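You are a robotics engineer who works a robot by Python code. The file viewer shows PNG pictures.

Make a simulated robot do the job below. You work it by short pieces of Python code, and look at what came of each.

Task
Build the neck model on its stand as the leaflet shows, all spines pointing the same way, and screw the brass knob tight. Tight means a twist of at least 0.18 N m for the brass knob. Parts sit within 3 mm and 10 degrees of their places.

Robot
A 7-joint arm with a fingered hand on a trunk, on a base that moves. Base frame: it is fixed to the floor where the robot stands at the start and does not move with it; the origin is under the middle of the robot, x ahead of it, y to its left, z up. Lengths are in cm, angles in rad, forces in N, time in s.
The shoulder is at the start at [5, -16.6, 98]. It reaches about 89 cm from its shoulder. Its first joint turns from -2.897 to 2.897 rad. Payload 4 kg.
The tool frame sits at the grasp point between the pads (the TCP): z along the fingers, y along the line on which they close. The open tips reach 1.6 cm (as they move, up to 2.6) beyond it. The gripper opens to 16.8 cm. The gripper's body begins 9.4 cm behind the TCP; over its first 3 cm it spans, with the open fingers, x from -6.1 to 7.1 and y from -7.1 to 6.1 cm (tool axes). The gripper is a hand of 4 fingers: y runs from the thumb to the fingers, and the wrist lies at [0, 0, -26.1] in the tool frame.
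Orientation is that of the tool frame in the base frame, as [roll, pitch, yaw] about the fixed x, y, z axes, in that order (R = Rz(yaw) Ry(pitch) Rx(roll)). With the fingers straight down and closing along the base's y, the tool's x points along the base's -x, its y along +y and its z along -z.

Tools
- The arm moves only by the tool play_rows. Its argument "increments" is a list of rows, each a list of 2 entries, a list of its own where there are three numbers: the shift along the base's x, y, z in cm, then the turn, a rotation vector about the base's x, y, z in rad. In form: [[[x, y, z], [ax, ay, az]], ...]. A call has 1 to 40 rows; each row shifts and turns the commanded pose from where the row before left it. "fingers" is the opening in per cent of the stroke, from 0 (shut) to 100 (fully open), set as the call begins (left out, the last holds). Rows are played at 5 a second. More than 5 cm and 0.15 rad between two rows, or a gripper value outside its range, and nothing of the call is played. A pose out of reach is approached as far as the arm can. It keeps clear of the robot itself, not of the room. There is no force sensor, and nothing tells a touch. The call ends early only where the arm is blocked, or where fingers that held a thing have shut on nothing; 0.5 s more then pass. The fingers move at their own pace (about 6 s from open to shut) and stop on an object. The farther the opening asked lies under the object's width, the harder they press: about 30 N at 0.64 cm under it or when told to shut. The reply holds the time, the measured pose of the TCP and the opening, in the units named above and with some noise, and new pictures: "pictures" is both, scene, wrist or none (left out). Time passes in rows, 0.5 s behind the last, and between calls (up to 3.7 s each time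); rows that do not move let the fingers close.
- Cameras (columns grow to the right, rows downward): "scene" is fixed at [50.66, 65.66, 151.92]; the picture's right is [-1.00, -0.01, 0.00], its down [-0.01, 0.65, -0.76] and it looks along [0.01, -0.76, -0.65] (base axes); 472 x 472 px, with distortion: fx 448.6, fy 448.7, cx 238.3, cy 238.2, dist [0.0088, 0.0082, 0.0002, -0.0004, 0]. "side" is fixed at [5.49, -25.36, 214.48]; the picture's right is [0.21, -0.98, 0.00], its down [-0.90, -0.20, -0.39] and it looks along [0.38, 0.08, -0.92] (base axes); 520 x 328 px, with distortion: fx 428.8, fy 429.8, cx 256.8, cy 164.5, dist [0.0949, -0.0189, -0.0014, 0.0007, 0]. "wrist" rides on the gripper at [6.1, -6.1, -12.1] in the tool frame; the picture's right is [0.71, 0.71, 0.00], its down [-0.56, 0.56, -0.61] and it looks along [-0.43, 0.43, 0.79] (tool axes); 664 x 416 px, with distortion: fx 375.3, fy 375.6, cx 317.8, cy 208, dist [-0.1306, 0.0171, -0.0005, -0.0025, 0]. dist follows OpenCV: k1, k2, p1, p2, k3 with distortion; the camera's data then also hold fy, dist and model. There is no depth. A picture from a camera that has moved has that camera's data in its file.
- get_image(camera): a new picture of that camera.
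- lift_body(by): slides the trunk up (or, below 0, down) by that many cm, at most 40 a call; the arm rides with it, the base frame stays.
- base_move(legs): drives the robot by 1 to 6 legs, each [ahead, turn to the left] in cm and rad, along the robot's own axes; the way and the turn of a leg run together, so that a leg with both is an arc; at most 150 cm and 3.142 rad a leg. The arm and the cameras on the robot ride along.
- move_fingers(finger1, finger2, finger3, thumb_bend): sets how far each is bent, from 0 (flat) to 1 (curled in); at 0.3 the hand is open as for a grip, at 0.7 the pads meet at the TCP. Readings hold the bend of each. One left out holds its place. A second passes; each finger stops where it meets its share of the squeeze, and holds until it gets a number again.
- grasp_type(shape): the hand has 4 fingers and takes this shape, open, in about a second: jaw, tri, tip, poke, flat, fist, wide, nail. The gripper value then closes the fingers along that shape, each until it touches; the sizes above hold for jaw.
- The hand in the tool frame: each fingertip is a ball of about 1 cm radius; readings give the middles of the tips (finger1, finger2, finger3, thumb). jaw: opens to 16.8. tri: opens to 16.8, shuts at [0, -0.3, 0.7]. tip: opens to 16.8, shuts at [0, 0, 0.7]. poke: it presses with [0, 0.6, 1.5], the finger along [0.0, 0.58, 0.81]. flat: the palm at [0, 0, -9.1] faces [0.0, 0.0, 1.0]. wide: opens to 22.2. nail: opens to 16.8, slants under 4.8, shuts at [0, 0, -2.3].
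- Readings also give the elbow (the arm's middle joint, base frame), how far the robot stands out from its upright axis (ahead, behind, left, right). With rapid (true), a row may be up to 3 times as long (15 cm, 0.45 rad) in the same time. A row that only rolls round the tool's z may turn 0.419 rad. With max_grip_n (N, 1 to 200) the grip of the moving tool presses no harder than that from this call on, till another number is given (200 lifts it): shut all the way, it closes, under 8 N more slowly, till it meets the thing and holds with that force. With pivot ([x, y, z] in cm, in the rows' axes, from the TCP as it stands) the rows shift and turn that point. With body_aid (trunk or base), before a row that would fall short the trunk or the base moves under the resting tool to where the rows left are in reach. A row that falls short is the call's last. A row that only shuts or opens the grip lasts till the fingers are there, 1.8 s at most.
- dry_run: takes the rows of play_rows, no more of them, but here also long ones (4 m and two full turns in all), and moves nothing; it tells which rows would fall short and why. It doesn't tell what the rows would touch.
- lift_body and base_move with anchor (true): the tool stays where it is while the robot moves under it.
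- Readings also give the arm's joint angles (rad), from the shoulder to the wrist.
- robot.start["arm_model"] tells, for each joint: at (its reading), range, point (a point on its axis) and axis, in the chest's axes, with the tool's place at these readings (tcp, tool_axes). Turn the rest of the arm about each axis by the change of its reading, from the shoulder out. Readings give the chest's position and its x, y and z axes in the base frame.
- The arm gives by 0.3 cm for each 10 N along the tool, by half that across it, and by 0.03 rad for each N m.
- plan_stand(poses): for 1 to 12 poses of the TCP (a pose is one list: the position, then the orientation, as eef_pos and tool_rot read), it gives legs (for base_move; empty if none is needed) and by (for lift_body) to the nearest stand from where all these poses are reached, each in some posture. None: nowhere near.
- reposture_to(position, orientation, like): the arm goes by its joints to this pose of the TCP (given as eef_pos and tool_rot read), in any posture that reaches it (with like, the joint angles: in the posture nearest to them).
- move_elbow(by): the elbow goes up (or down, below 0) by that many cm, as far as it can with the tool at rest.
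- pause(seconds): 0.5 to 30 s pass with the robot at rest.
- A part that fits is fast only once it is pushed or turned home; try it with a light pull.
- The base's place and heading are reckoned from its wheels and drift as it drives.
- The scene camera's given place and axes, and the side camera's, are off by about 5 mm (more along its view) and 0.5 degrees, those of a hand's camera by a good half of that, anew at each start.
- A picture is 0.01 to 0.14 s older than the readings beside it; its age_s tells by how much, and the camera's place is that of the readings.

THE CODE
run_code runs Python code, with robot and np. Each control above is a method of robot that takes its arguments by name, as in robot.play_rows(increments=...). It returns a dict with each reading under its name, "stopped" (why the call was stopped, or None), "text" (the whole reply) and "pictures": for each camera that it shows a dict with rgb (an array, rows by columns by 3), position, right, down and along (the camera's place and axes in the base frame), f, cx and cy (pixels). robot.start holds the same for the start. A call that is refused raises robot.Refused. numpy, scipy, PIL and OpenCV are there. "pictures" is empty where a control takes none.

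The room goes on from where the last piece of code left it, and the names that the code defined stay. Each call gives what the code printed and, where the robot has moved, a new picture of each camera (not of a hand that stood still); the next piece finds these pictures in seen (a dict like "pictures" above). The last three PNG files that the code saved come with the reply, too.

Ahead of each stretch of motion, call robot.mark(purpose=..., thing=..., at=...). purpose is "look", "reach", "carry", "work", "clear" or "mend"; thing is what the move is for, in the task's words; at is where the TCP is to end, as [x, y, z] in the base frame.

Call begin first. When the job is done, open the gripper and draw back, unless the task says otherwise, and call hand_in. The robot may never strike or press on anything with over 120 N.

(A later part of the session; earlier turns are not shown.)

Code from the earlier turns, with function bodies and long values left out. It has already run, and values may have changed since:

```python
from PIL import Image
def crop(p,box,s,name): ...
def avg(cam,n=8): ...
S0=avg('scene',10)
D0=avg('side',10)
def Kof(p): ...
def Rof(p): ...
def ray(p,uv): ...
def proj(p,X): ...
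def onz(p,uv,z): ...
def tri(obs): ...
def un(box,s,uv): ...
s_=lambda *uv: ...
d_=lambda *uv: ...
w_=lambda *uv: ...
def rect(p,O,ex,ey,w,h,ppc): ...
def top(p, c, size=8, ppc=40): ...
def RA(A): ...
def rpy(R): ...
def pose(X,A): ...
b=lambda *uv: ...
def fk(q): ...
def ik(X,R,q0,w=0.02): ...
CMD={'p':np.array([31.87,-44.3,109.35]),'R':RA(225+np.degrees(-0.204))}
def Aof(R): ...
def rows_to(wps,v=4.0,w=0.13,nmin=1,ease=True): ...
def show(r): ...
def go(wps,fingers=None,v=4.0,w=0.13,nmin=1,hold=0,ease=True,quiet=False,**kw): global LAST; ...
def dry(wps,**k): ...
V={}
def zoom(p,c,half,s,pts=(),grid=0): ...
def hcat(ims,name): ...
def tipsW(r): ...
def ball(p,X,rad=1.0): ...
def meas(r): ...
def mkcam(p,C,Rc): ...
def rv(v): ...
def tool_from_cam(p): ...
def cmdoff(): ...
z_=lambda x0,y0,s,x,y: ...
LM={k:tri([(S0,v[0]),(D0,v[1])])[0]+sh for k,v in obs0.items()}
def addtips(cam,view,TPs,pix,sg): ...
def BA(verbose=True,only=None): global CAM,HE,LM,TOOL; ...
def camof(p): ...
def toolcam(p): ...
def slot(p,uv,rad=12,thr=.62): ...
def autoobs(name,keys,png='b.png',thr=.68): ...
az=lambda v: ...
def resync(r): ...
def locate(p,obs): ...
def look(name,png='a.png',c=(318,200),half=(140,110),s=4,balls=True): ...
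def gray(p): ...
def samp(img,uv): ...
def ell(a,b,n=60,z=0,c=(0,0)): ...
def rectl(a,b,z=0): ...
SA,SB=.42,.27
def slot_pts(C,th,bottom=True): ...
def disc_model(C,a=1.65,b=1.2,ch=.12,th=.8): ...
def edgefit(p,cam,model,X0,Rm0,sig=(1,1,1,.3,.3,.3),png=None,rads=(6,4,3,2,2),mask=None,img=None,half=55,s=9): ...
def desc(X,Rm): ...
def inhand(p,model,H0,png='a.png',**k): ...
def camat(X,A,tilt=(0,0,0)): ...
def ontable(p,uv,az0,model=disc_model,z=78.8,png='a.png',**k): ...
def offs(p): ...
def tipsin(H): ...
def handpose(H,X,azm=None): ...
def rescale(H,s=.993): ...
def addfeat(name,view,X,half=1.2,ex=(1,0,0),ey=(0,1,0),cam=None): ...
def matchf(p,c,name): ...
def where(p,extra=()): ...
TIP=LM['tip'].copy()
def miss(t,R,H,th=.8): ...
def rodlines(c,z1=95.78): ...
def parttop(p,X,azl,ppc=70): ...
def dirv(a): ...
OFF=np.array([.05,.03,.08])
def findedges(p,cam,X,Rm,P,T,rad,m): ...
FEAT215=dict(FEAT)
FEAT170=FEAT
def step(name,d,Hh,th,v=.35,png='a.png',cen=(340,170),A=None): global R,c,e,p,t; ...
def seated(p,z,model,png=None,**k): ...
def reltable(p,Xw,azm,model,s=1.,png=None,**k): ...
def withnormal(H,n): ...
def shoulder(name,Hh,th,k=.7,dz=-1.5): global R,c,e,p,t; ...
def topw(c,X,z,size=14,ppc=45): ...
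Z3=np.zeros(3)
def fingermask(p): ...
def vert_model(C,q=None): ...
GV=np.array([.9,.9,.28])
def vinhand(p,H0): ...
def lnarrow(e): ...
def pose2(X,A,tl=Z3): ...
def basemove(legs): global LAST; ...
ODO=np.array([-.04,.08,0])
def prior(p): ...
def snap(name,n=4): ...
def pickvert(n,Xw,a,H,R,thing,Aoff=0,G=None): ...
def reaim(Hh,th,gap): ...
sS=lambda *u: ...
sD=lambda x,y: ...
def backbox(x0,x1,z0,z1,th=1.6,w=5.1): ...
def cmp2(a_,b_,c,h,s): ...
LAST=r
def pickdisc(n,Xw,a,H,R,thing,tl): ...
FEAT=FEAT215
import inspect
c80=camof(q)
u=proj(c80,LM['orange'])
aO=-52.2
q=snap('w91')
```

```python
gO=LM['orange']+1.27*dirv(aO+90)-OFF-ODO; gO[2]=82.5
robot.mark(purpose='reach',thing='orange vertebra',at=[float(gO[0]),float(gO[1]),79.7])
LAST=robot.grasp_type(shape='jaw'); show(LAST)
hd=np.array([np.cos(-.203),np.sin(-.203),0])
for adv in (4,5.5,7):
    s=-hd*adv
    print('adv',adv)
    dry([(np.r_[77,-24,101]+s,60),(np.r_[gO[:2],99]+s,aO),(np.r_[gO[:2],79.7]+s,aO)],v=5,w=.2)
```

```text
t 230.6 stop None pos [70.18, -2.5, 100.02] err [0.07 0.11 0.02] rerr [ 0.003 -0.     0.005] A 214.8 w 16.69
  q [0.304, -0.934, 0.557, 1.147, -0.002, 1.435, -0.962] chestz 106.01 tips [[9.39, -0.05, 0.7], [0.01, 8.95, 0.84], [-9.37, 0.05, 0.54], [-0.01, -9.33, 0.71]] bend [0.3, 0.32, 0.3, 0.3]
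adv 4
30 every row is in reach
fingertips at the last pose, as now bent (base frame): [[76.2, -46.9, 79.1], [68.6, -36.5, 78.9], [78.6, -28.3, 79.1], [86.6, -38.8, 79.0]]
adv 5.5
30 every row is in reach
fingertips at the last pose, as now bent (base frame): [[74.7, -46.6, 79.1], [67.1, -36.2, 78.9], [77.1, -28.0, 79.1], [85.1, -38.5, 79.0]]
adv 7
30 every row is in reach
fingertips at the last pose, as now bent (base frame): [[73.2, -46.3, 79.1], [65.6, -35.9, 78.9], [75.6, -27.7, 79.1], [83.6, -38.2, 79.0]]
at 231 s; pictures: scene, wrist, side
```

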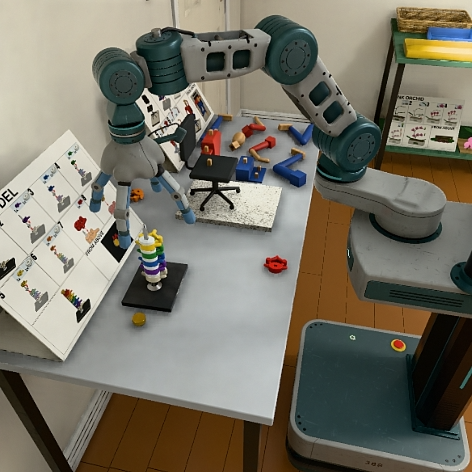

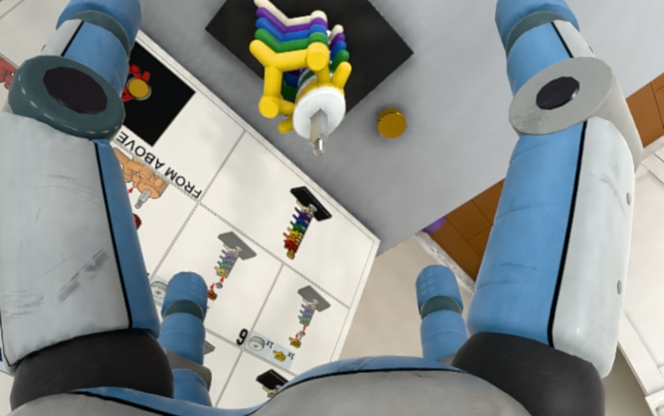

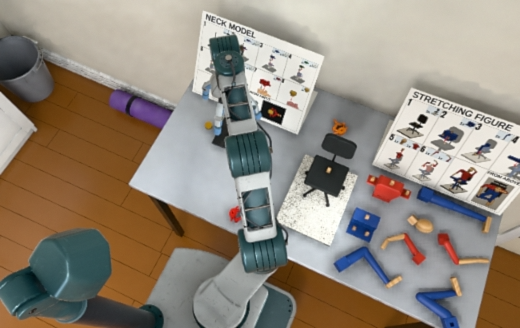

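```python
Ch=np.array(LAST['chest axes']); Cp=np.array(LAST['chest position'])
gR=np.array([42.71,-10.2,79.65])
for adv in (4,5.5,7):
    s=-hd*adv
    X=Ch@(np.r_[gO[:2],79.7]+s-Cp); qq,er=ik(X,Ch@RA(aO),np.array([.4,-.3,1.1,.9,0,1.2,2.9]))
    pts=np.array(fk(qq)[2])@Ch+Cp-s; print('adv',adv,qq,round(er,3)); print(pts[2:6])
    dry([(np.r_[gR[:2],88]+s,180),(gR+s,180)],v=5,w=.2)
```

```text
adv 4 [ 0.412 -0.328  1.069  0.968 -0.     1.104  2.979] 0.0
[[ 31.462 -23.727 106.02 ]
 [ 55.174 -30.747 115.473]
 [ 74.828 -36.571 109.156]
 [ 81.242 -38.472 105.785]]
11 every row is in reach
fingertips at the last pose, as now bent (base frame): [[32.2, -2.7, 79.1], [45.1, -3.0, 78.9], [45.5, -16.0, 79.1], [32.3, -15.9, 78.9]]
adv 5.5 [ 0.448 -0.374  1.004  1.092 -0.     1.045  2.988] 0.0
[[ 32.57  -24.52  106.02 ]
 [ 55.702 -31.147 117.061]
 [ 75.014 -36.686 109.545]
 [ 81.242 -38.472 105.785]]
12 every row is in reach
fingertips at the last pose, as now bent (base frame): [[30.7, -2.4, 79.0], [43.7, -2.7, 78.8], [44.1, -15.7, 79.0], [30.8, -15.6, 78.9]]
adv 7 [ 0.479 -0.412  0.947  1.202 -0.     0.993  2.995] 0.0
[[ 33.722 -25.224 106.02 ]
 [ 56.251 -31.5   118.43 ]
 [ 75.198 -36.786 109.877]
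 [ 81.242 -38.472 105.785]]
12 would fall short: row 9, 10, 11, 12 (row 9: the arm would meet the robot's body; short by 1.2 cm and 0.017 rad; the last pose is in reach with the trunk moved by -15.0 cm; with body_aid the robot looks for a place from which the rows are in reach)
fingertips at the last pose, as now bent (base frame): [[29.3, -2.1, 79.1], [42.2, -2.4, 78.9], [42.6, -15.4, 79.0], [29.4, -15.3, 78.9]]
at 231 s; pictures: scene, wrist, side
```

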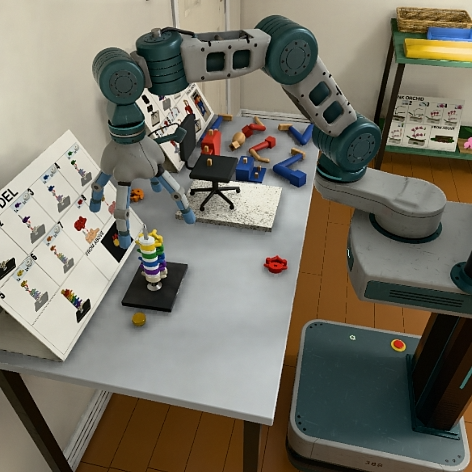

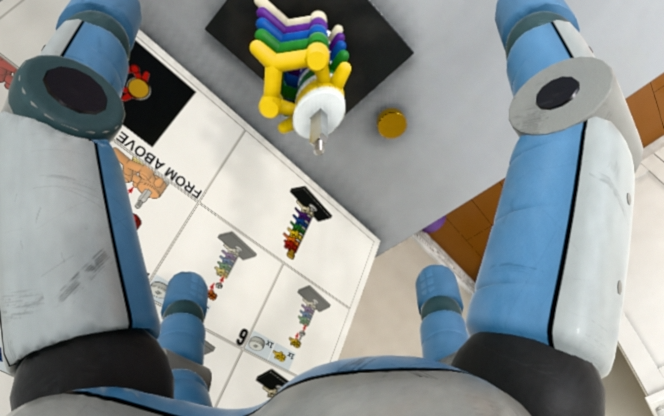

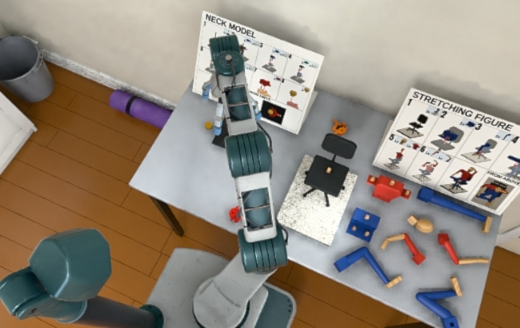

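```python
basemove([[5.0,0]])
q=snap('w92'); t,R,c=where(q)
wps=[(np.r_[78.5,-22,100],105),(np.r_[gO[0]-.3,gO[1]+1.5,95],15),(np.r_[gO[:2],86],aO+2),(gO,aO+2)]
dry(wps,v=3,w=.145)
```

```text
[8.24, -12.01, -0.203] [12.87, -13.0, -0.204] None
t 231.9 stop None pos [75.09, -3.69, 100.08] err [ 0.34 -0.03  0.08] rerr [ 0.003 -0.     0.006] A 214.8 w 16.71
  q [0.304, -0.934, 0.557, 1.147, -0.002, 1.435, -0.962] chestz 105.95 tips [[9.31, 0.0, 0.62], [0.05, 9.34, 0.66], [-9.3, -0.02, 0.6], [-0.01, -9.33, 0.71]] bend [0.3, 0.3, 0.3, 0.3]
no features
36 every row is in reach
fingertips at the last pose, as now bent (base frame): [[80.7, -47.7, 81.9], [72.2, -37.6, 81.8], [82.3, -29.1, 81.9], [90.8, -39.2, 81.8]]
at 232 s; pictures: scene, wrist, side
```

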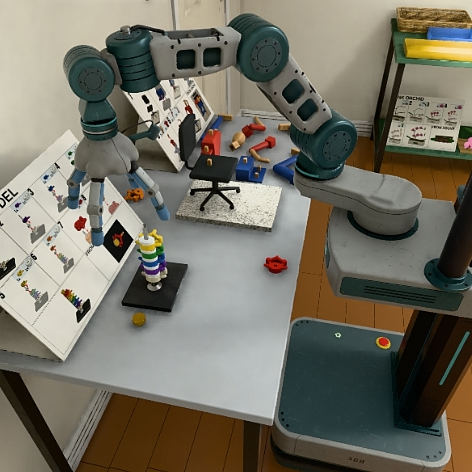

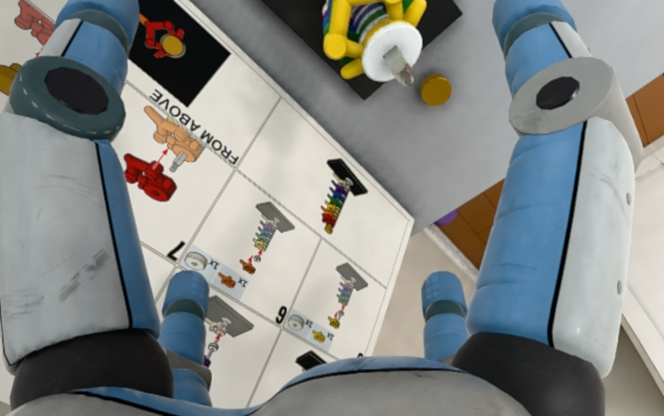

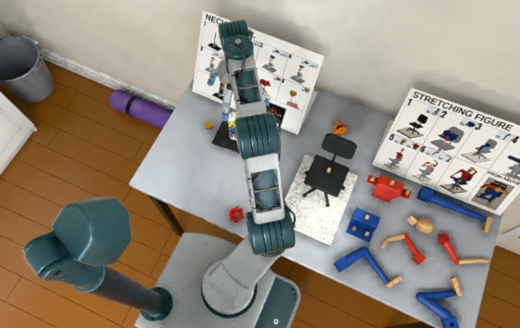

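```python
r_=robot.get_image(camera='wrist'); print({k:v for k,v in r_.items() if k not in('pictures','text')})
print(tool_from_cam(q)[0], tool_from_cam(V['w91'])[0], V['w91']['cmd']['p'], CMD['p'], meas(LAST)[0], meas(V['w91']['r'])[0])
c=camof(q); U=[proj(c,FEAT[k][2]) for k in FEAT]; print(U)
zoom(q,(400,70),(90,70),6,U+rodlines(c)+[proj(c,FEAT170['c3'][2])]).save('a.png')
```

```text
{'stopped': None, 'taken': ''}
[74.999 -3.614 99.89 ] [70.27  -2.511 99.972] [ 70.106  -2.609 100.   ] [ 74.746  -3.661 100.   ] [ 75.09  -3.69 100.08] [ 70.21  -2.47 100.05]
[array([462.742,  12.494]), array([244.741, -17.345]), array([436.515,  90.842])]
at 232 s; pictures: a.png
```

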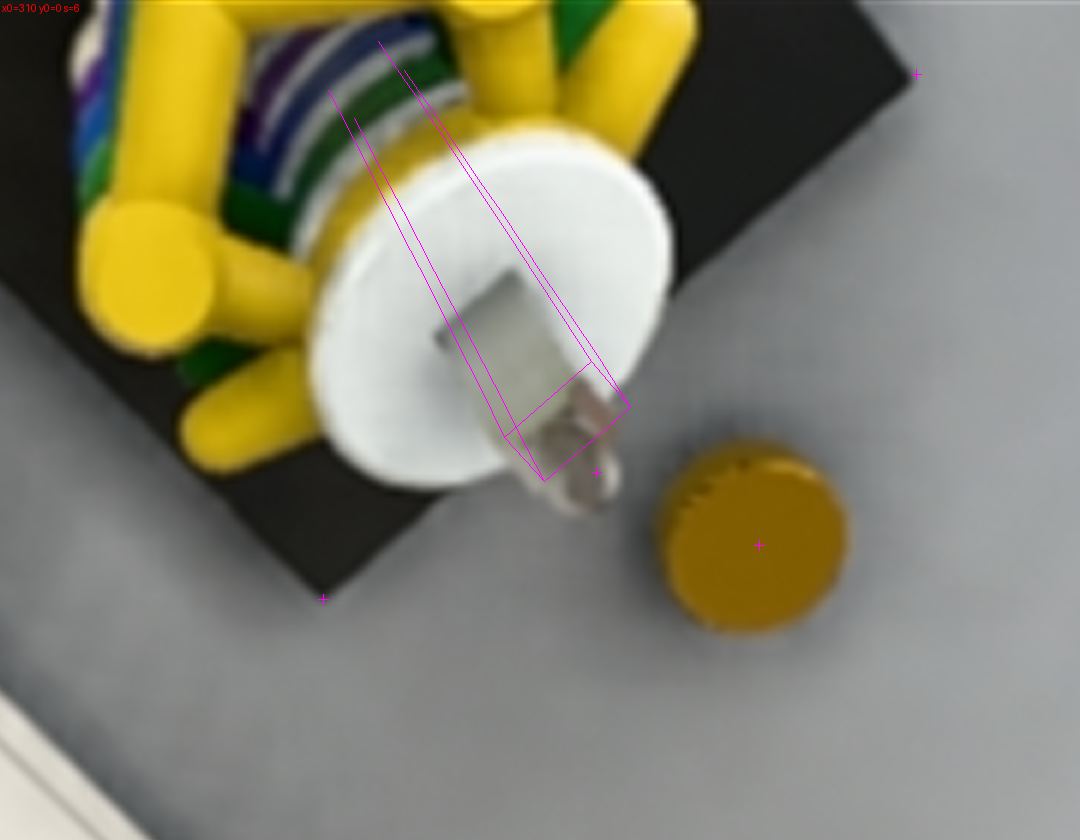

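```python
CMD['p']=CMD['p']+[.15,-.08,0]
go(wps,fingers=33,v=3,w=.145)
p=snap('w93'); H,R,a=reltable(p,LM['orange'],aO,vert_model,png='a.png',rads=(6,4,3,2,2))
```

```text
t 239.6 stop None pos [81.41, -38.26, 82.53] err [0.18 0.21 0.03] rerr [-0.002  0.004  0.007] A 310.2 w 5.6
  q [0.178, -0.028, 0.944, 1.098, 0.005, 1.103, 2.868] chestz 105.97 tips [[3.75, 0.05, 0.6], [-0.04, 3.66, 0.7], [-3.63, -0.03, 0.6], [0.05, -3.73, 0.57]] bend [0.57, 0.57, 0.57, 0.57]
in tool [0.9   0.987 3.005] world [ 80.27  -39.008  79.471] az -51.8 [-0.  0.] 164 0.31
at 240 s; pictures: scene, wrist, side, a.png
```

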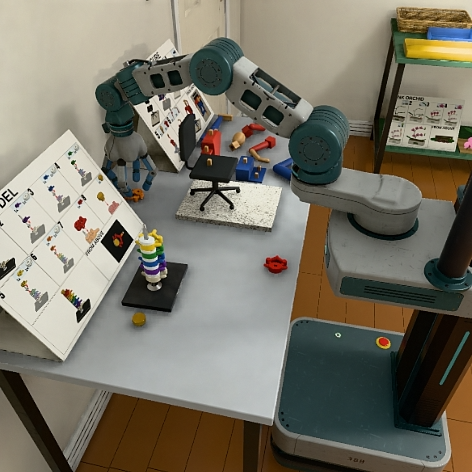

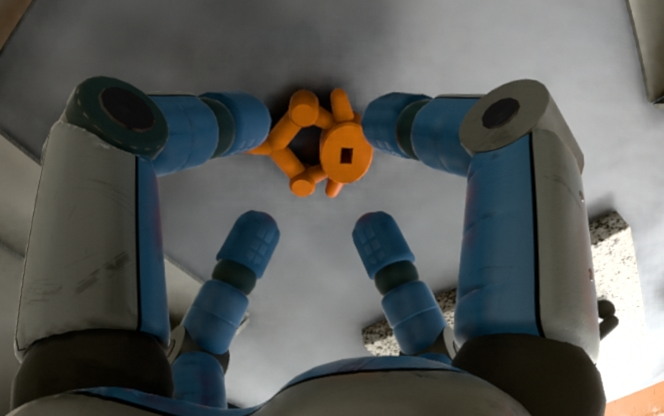

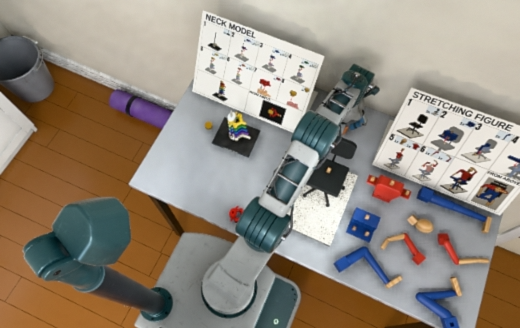

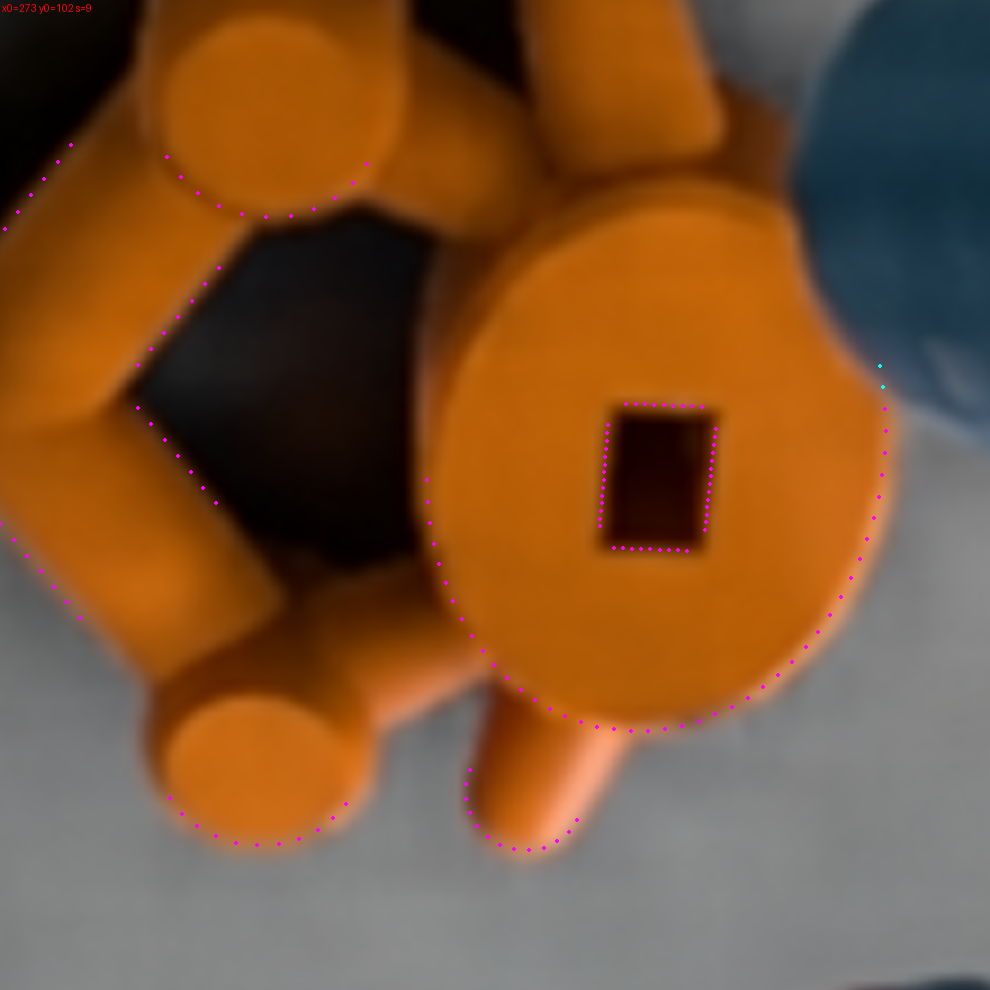

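```python
H0,Hv=pickvert('w94',LM['orange'],a,H,R,'orange vertebra')
zoom(V['w94c'],(318,200),(110,80),5,[proj(toolcam(V['w94c']),Hv[0]+rectl(SA,SB)@Hv[1].T)]).save('a.png')
```

```text
t 240.9 stop None pos [81.41, -38.27, 79.76] err [0.25 0.23 0.02] rerr [-0.     0.006  0.003] A 308.3 w 5.6
  q [0.173, -0.017, 0.997, 1.101, 0.003, 1.047, 2.896] chestz 105.97 tips [[3.75, 0.05, 0.6], [-0.04, 3.66, 0.7], [-3.63, -0.03, 0.6], [0.05, -3.73, 0.57]] bend [0.57, 0.57, 0.57, 0.57]
in tool [0.888 0.923 0.178] world [ 80.307 -39.01   79.59 ] az -52.0 [0. 0.] 162 0.2
t 242.4 stop None pos [81.41, -38.27, 79.73] err [ 0.25  0.23 -0.01] rerr [-0.002  0.006  0.003] A 308.3 w 4.33
  q [0.173, -0.019, 0.997, 1.101, 0.005, 1.047, 2.896] chestz 105.96 tips [[2.98, 0.01, 0.62], [0.03, 2.94, 0.6], [-2.92, 0.04, 0.58], [0.03, -2.84, 0.59]] bend [0.6, 0.61, 0.61, 0.6]
in tool [0.973 0.802 0.1  ] axis [ 0.712 -0.702 -0.019] normal [-0.008  0.018 -1.   ] 147 0.18
  slot [348.187 188.89 ] sym [0.898 0.898 0.28 ] fit [0.929 0.859 0.21 ]
at 244 s; pictures: scene, wrist, side, a.png
```

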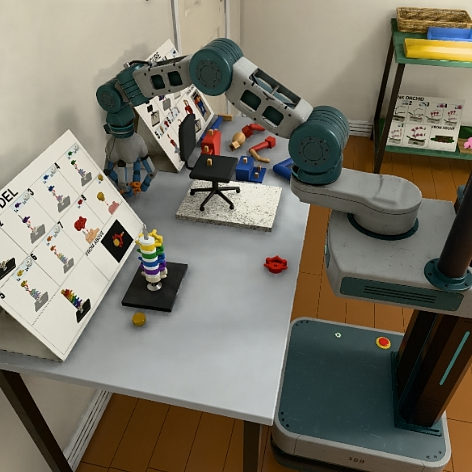

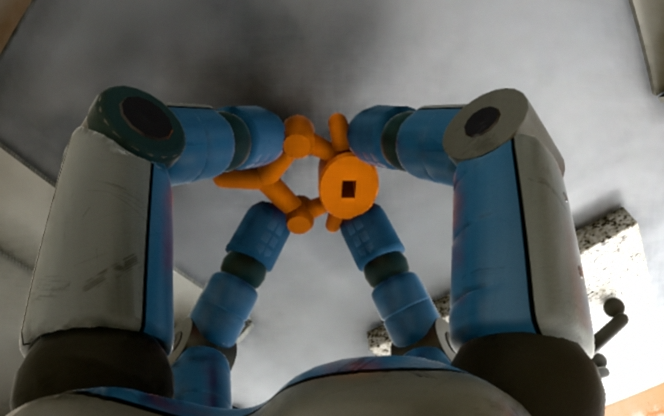

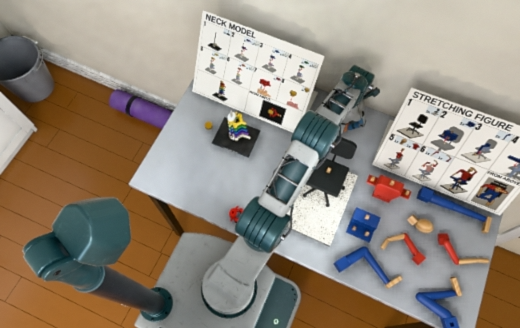

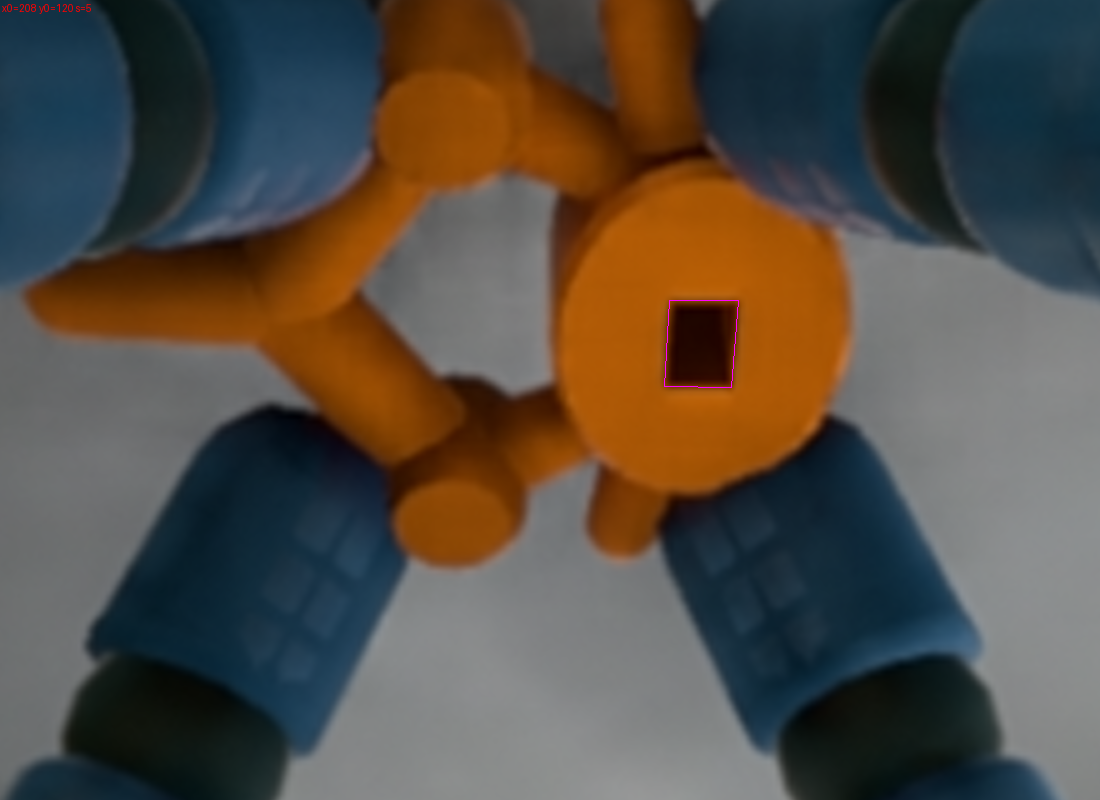

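```python
CMD['p']=CMD['p']+[.1,.12,0]
FEAT=FEAT170
t,A,tl=handpose(Hv,TIP+[0,0,1.9]); t-=OFF+ODO; A=A%360; print(t,A,tl)
robot.mark(purpose='carry',thing='orange vertebra',at=[float(t[0]),float(t[1]),94.75])
go([(np.r_[CMD['p'][:2],88],aO+10),(np.r_[80,-36,97],12),(np.r_[74.5,-19,100.5],100),(np.r_[t[:2]+[.1,-.5],100.2],A-4),(t,A,tl)],v=3,w=.14)
p=snap('w95');t,R,c=where(p);CAM['w95']=c;Hv=vinhand(p,H0);e=miss(t,R,Hv,1.5)
u=proj(toolcam(p),Hv[0]); zoom(p,(u[0]-20,u[1]-55),(95,105),4,rodlines(c)).save('a.png')
```

```text
[69.799 -3.806 98.899] 170.67868797956453 [ 0.003 -0.003  0.   ]
t 250.2 stop None pos [69.8, -3.65, 99.02] err [0.   0.16 0.12] rerr [-0.001 -0.005  0.   ] A 170.7 w 4.25
  q [0.286, -0.963, 0.34, 1.51, 0.003, 1.285, -0.155] chestz 105.92 tips [[2.98, 0.01, 0.62], [-0.02, 2.81, 0.61], [-2.92, 0.04, 0.58], [0.03, -2.84, 0.59]] bend [0.6, 0.61, 0.61, 0.6]
feat [('knob', [-0.1, 0.0]), ('plate', [0.1, 0.0]), ('plate2', [-0.1, -0.0])] t [69.774 -3.692 98.934] prior d [ 0.    -0.138  0.011]
in tool [0.974 0.791 0.094] axis [ 0.713 -0.701 -0.006] normal [-0.004  0.005 -1.   ] 130 0.11
  slot [347.961 188.675] sym [0.893 0.893 0.294] fit [0.932 0.841 0.204]
hole bottom - tip (long, narrow, up) [0.036 0.011 0.351] az 170.3 tilt [-0.004  0.001]
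at 250 s; pictures: scene, wrist, side, a.png
```

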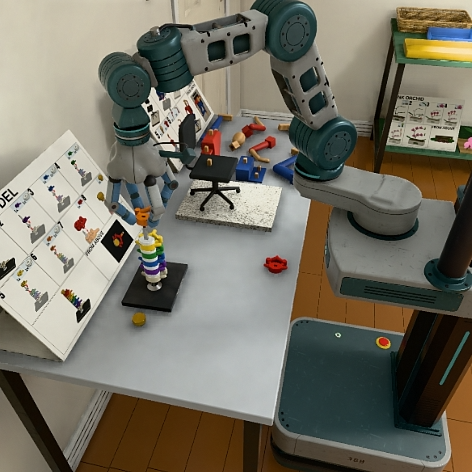

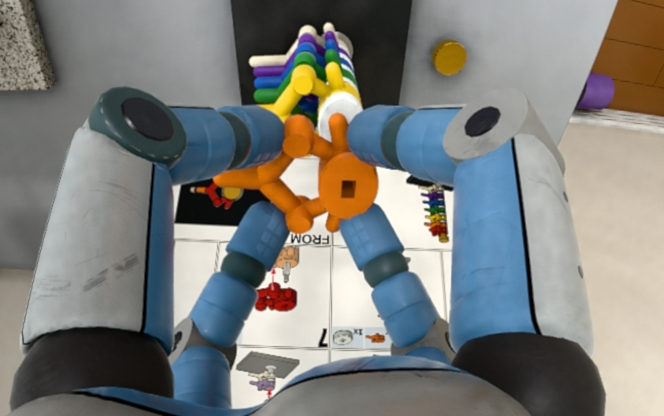

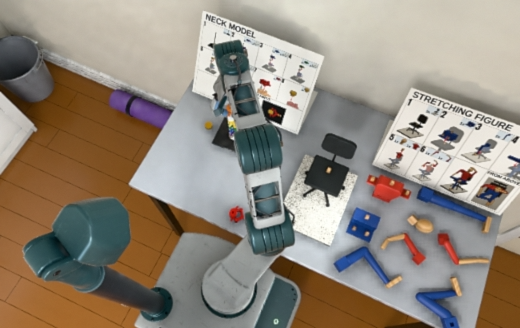

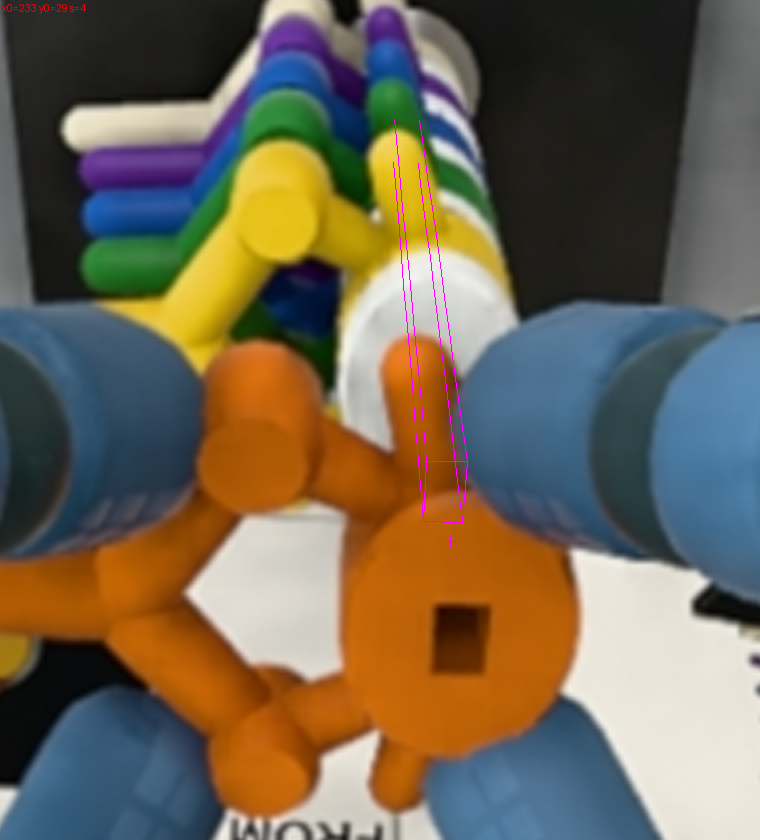

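```python
for i in range(3):
    d=t-prior(p)[0]; ODO=ODO+np.r_[d[:2],0]; p['odo']=ODO.copy(); t,R,c=where(p)
print(ODO); e=miss(t,R,Hv,1.5); CAM['w95']=c
seated(p,93.0,disc_model,png='a.png')
for k in FEAT: print(k,proj(c,FEAT[k][2]))
q=V['w92']; q['odo']=ODO.copy(); c2=camof(q)
zoom(q,(400,70),(90,70),6,[proj(c2,FEAT215[k][2]) for k in FEAT215]+rodlines(c2)+[proj(c2,FEAT170['c3'][2])]).save('b.png')
```

```text
feat [('knob', [-0.0, 0.0]), ('plate', [0.1, 0.1]), ('plate2', [-0.2, -0.1])] t [69.77  -3.727 98.942] prior d [-0.005 -0.035  0.019]
feat [('knob', [0.0, 0.0]), ('plate', [0.1, 0.1]), ('plate2', [-0.1, -0.1])] t [69.768 -3.735 98.943] prior d [-0.001 -0.009  0.019]
feat [('knob', [0.0, 0.0]), ('plate', [0.1, 0.0]), ('plate2', [-0.1, -0.0])] t [69.768 -3.738 98.943] prior d [-0.001 -0.003  0.019]
[-0.045 -0.101  0.   ]
hole bottom - tip (long, narrow, up) [0.035 0.056 0.361] az 170.3 tilt [-0.004 -0.001]
seat X [69.899 -2.484 93.454] az 172.5 normal [0.08  0.001] expected 93.0 68 0.26
c3 [397.269 113.747]
c4 [242.152 111.896]
knob [450.477  58.348]
c2 [413.985 -18.585]
plate [54.462 91.47 ]
plate2 [32.927 63.624]
at 250 s; pictures: a.png, b.png
```

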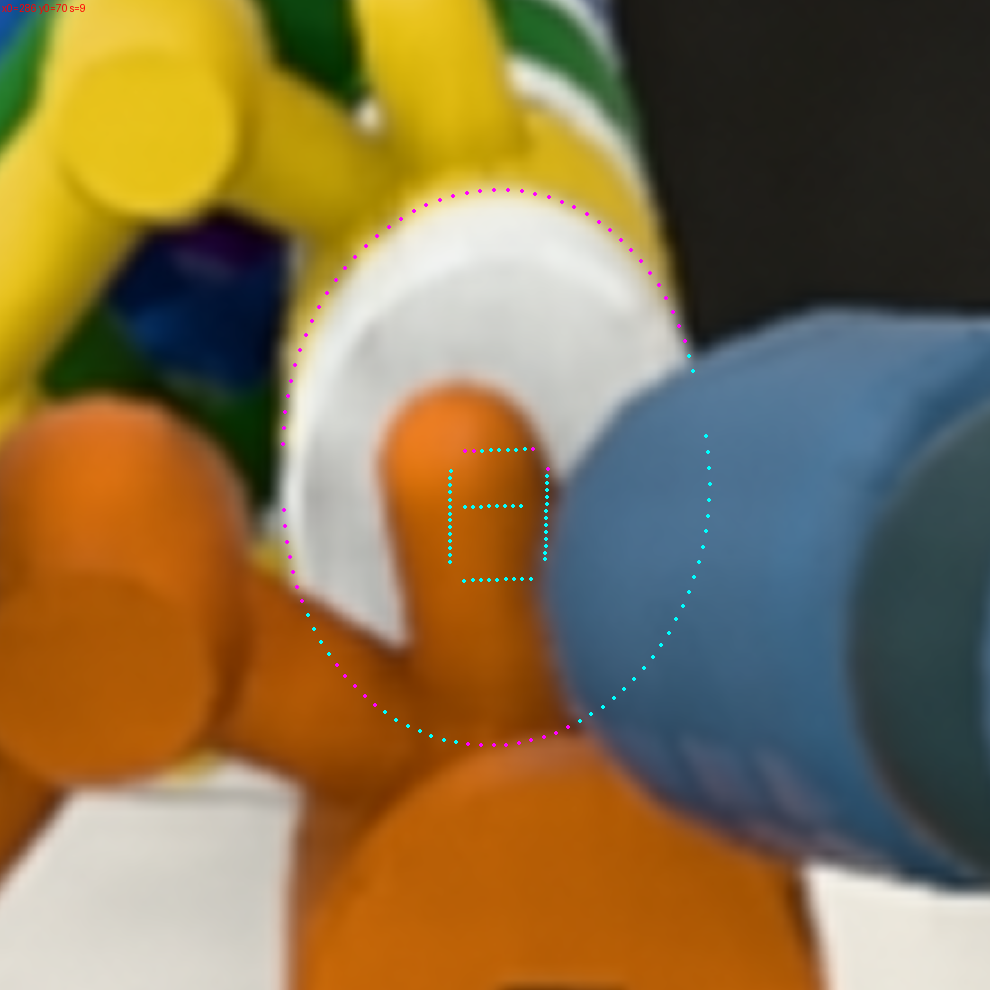

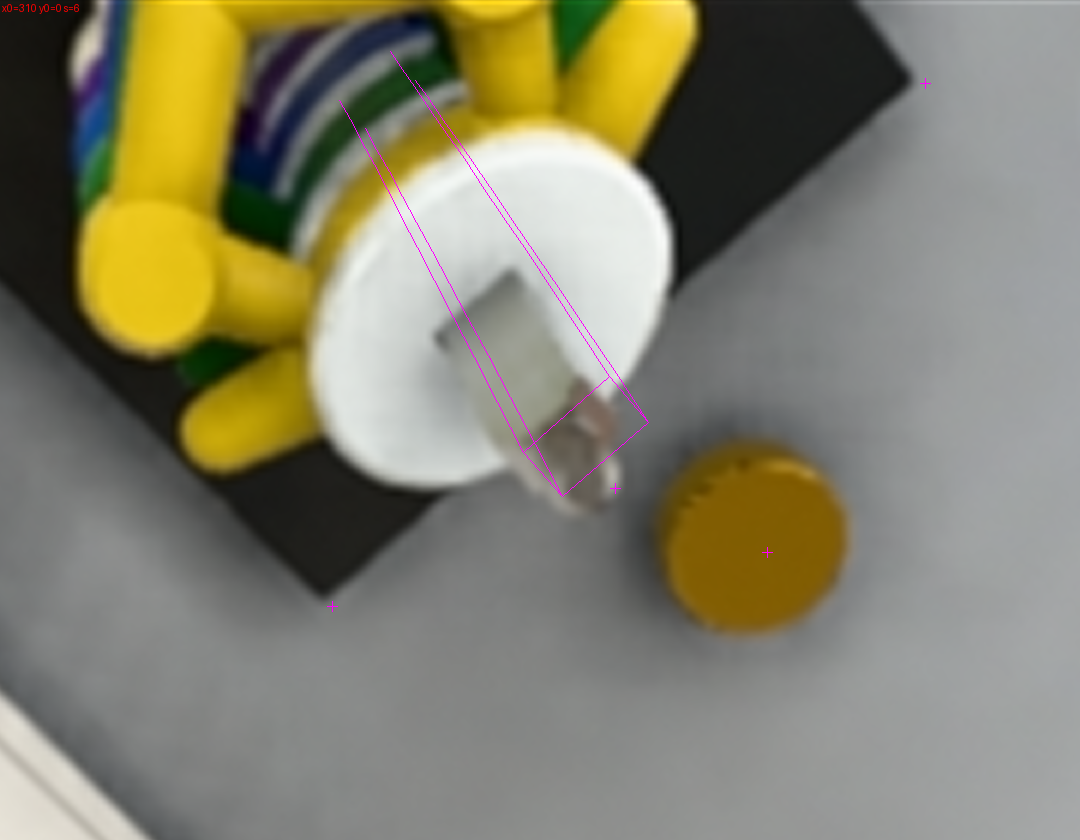

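```python
ODO=np.array([-.045,-.07,0])
step('w96',np.r_[-e[:2]*.55,-e[2]-.82],Hv,1.5,v=.4); Hn=vinhand(p,H0); print(Hn[0],Hv[0])
```

```text
t 251.6 stop None pos [69.77, -3.68, 97.84] err [-0.05  0.1   0.12] rerr [ 0.001 -0.002 -0.001] A 170.6 w 4.22
  q [0.291, -0.967, 0.353, 1.532, -0.002, 1.25, -0.152] chestz 105.92 tips [[2.98, 0.01, 0.62], [0.01, 2.88, 0.6], [-2.92, 0.04, 0.58], [0.03, -2.84, 0.59]] bend [0.6, 0.61, 0.61, 0.6]
feat [('knob', [-0.1, 0.0]), ('plate', [0.1, 0.1]), ('plate2', [-0.0, -0.1])] t [69.778 -3.757 97.764] prior d [ 0.053 -0.037 -0.033]
hole bottom - tip (long, narrow, up) [ 0.023  0.073 -0.818] az 170.2 tilt [-0.002 -0.001]
in tool [0.979 0.788 0.08 ] axis [ 0.712 -0.702 -0.007] normal [-0.005  0.005 -1.   ] 136 0.11
  slot [348.036 188.775] sym [0.894 0.894 0.287] fit [0.937 0.839 0.19 ]
[0.916 0.867 0.239] [0.912 0.867 0.249]
at 252 s; pictures: scene, wrist, side, a.png
```

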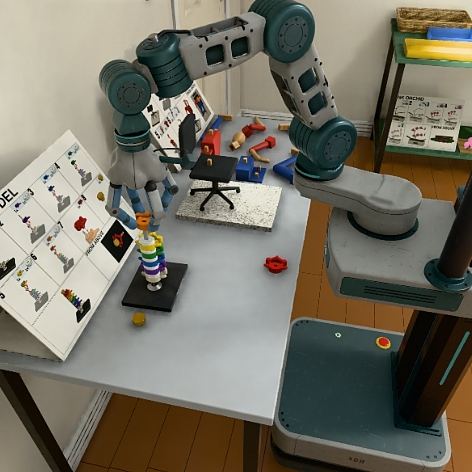

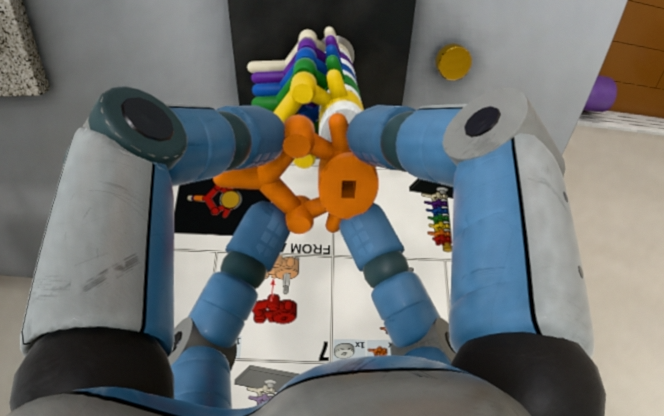

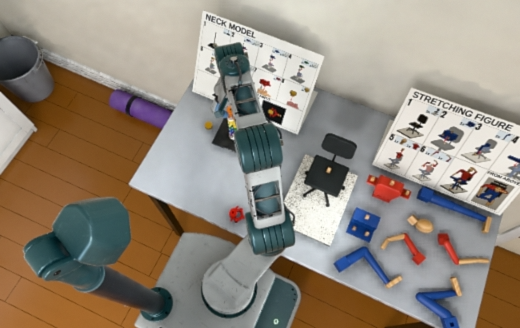

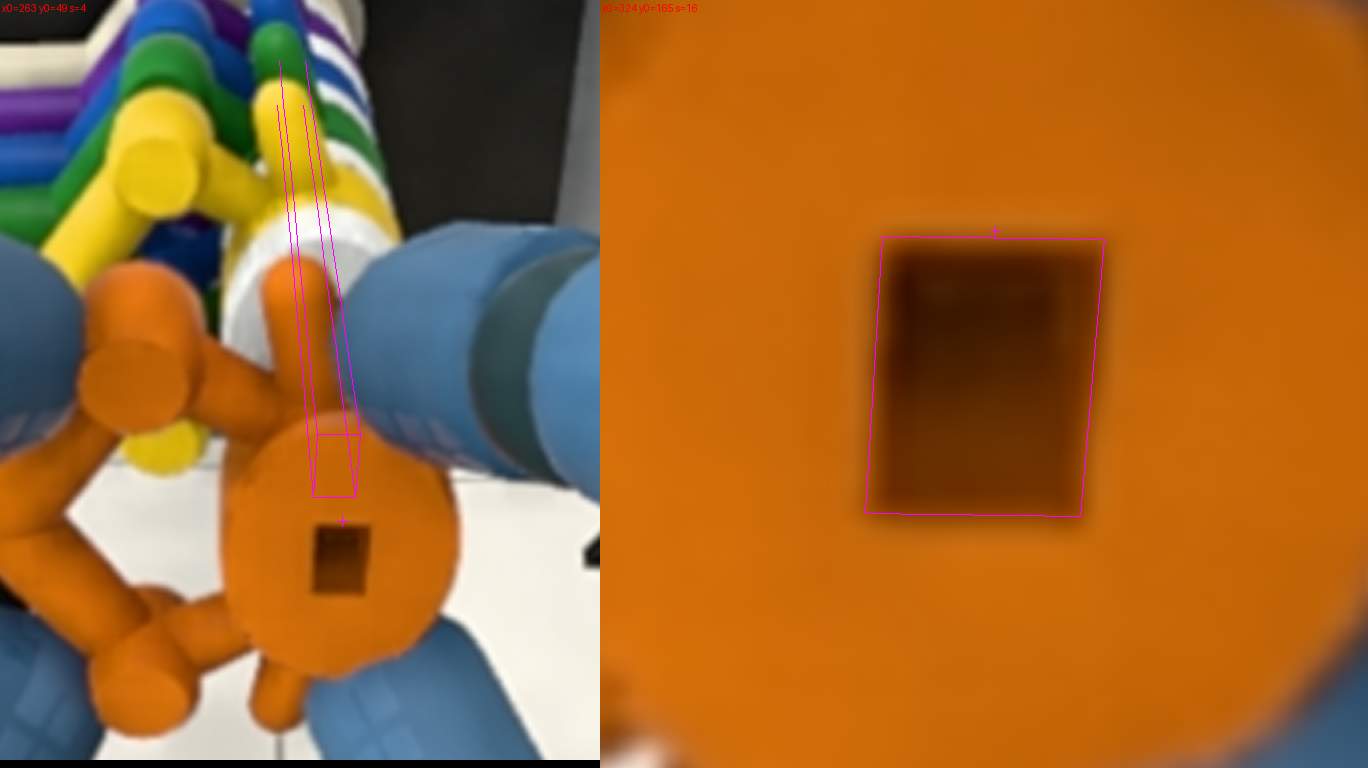

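```python
shoulder('w97',Hv,1.5,k=.75,dz=-1.55); Hn=vinhand(p,H0); print(Hn[0],Hv[0])
```

```text
t 252.9 stop None pos [69.85, -3.66, 96.93] err [ 0.    0.07 -0.06] rerr [ 0.001 -0.002  0.   ] A 170.7 w 4.21
  q [0.293, -0.97, 0.363, 1.543, 0.0, 1.229, -0.15] chestz 105.92 tips [[2.98, 0.01, 0.62], [0.1, 2.85, 0.67], [-2.92, 0.04, 0.58], [0.03, -2.84, 0.59]] bend [0.6, 0.61, 0.61, 0.6]
feat [('knob', [0.1, 0.0]), ('plate', [-0.0, -0.0]), ('plate2', [-0.0, 0.0])] t [69.874 -3.695 97.011] prior d [0.009 0.022 0.051]
hole bottom - tip (long, narrow, up) [-0.06  -0.004 -1.572] az 170.2 tilt [-0.001 -0.   ]
in tool [0.978 0.778 0.093] axis [ 0.712 -0.703 -0.009] normal [-0.006  0.007 -1.   ] 137 0.1
  slot [348.168 188.875] sym [0.898 0.898 0.281] fit [0.932 0.854 0.203]
[0.915 0.876 0.242] [0.912 0.867 0.249]
at 253 s; pictures: scene, wrist, side, a.png
```

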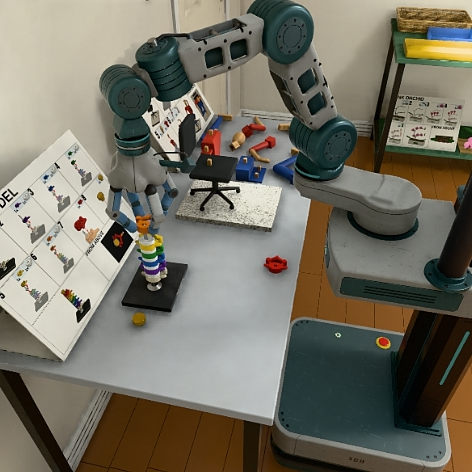

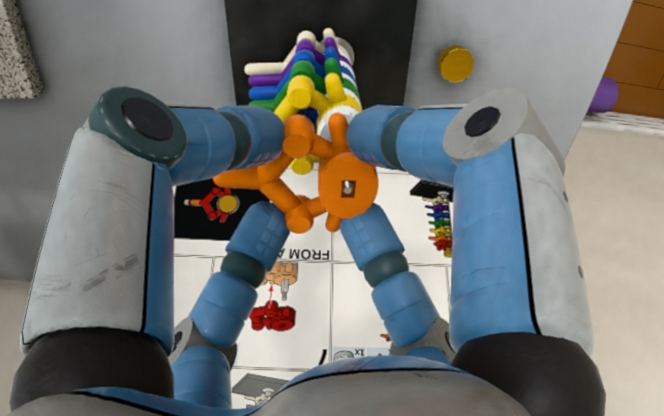

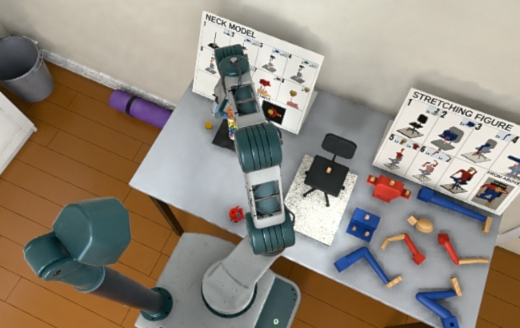

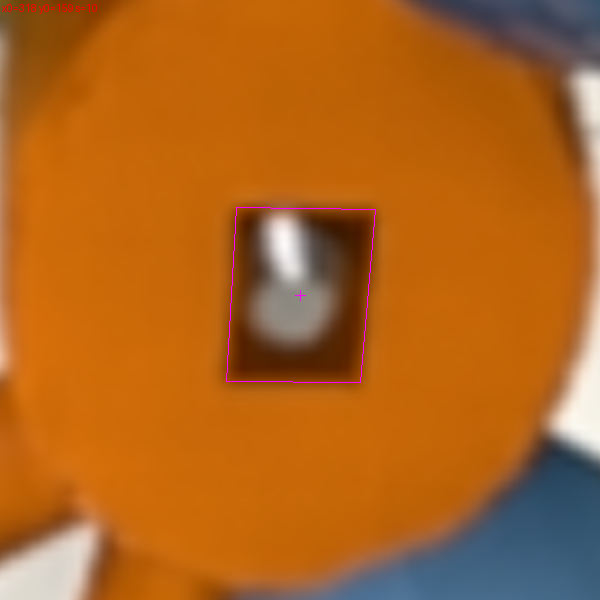

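```python
go([(np.r_[CMD['p'][:2]+[0,-.01],94.68],CMD['A'])],v=.6)
p=snap('w98'); t,R,c=where(p); CAM['w98']=c; Hn=vinhand(p,H0); e=miss(t,R,Hn,1.5); print(t+R@Hn[0])
u=proj(toolcam(p),Hv[0]); zoom(p,(u[0]-20,u[1]-15),(105,95),5,rodlines(c)).save('a.png')
```

```text
t 254.7 stop None pos [69.92, -3.74, 94.75] err [ 0.07 -0.    0.07] rerr [ 0.001 -0.004 -0.003] A 170.5 w 4.21
  q [0.302, -0.983, 0.389, 1.587, 0.0, 1.159, -0.148] chestz 105.92 tips [[2.98, 0.01, 0.62], [0.02, 2.85, 0.59], [-2.92, 0.04, 0.58], [0.03, -2.84, 0.59]] bend [0.61, 0.61, 0.61, 0.6]
feat [('plate', [0.0, -0.0])] t [69.872 -3.72  94.737] prior d [ 0.005  0.013 -0.011]
in tool [0.969 0.778 0.064] axis [ 0.713 -0.701 -0.014] normal [-0.011  0.008 -1.   ] 120 0.21
  slot [347.783 189.283] sym [0.886 0.886 0.253] fit [0.92  0.841 0.174]
hole bottom - tip (long, narrow, up) [-0.072  0.028 -3.808] az 170.1 tilt [-0.004 -0.001]
[70.051 -2.482 94.531]
at 255 s; pictures: scene, wrist, side, a.png
```

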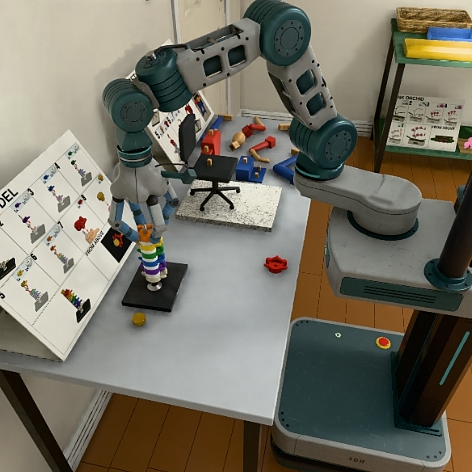

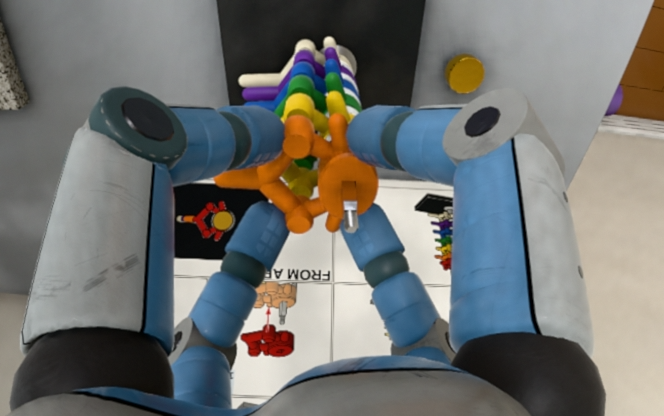

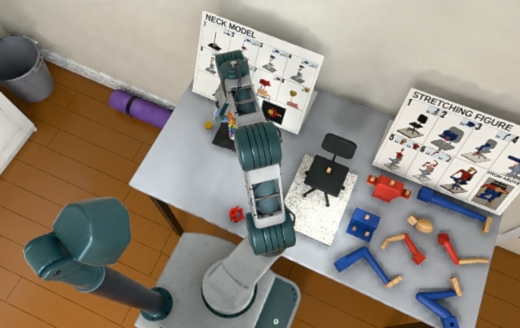

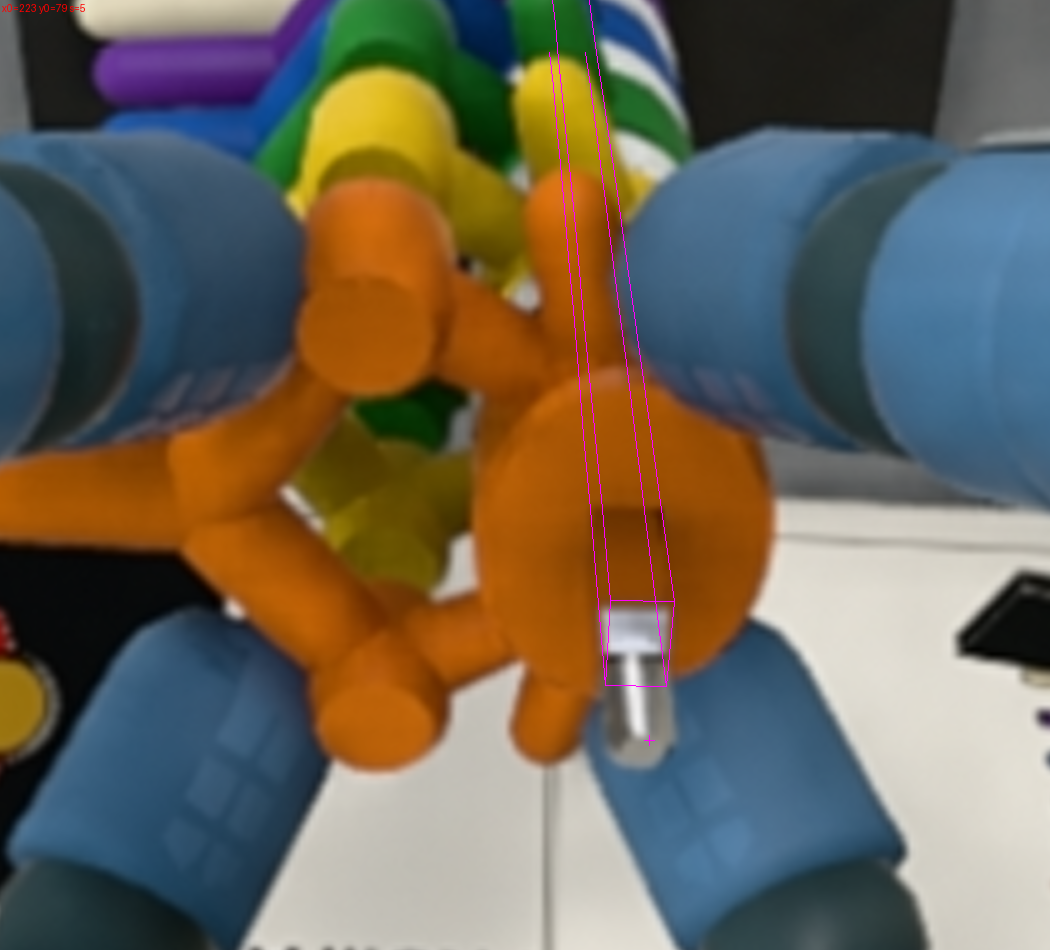

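```python
XR=np.array([42.71,-8.92,79.45])
S=avg('scene',6); D=avg('side',6)
q=V['w92']
hcat([zoom(S,proj(CAM['S'],XR),(22,22),12,[proj(CAM['S'],XR)]),zoom(S0,proj(CAM['S'],XR),(22,22),12,[proj(CAM['S'],XR)]),zoom(D0,proj(CAM['D'],XR),(22,22),12,[proj(CAM['D'],XR)])],'a.png')
zoom(q,(160,110),(75,110),5).rotate(180).save('b.png')
L=[]
for k,v in V.items():
    try:
        cc=camof(v); 
        if (XR-cc['position'])@cc['along']>0:
            u=proj(cc,XR)
            if 0<u[0]<664 and 0<u[1]<416: L.append((k,u.round(),round(np.linalg.norm(XR-cc['position']))))
    except Exception as ex: pass
print(L)
```

```text
[('w0', array([315., 214.]), 54), ('w1', array([472., 230.]), 60), ('w45', array([316., 329.]), 27), ('w46', array([318., 365.]), 26), ('w47', array([318., 365.]), 26), ('w48', array([319., 332.]), 27), ('w55', array([166., 153.]), 15), ('w56a', array([136., 175.]), 13), ('w56b', array([143., 173.]), 13), ('w56c', array([167., 135.]), 15), ('w83', array([426., 299.]), 21), ('w84', array([498., 173.]), 21), ('w85', array([522., 232.]), 18), ('w86a', array([546., 273.]), 17), ('w86b', array([547., 274.]), 17), ('w86c', array([522., 221.]), 18)]
at 255 s; pictures: a.png, b.png
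```

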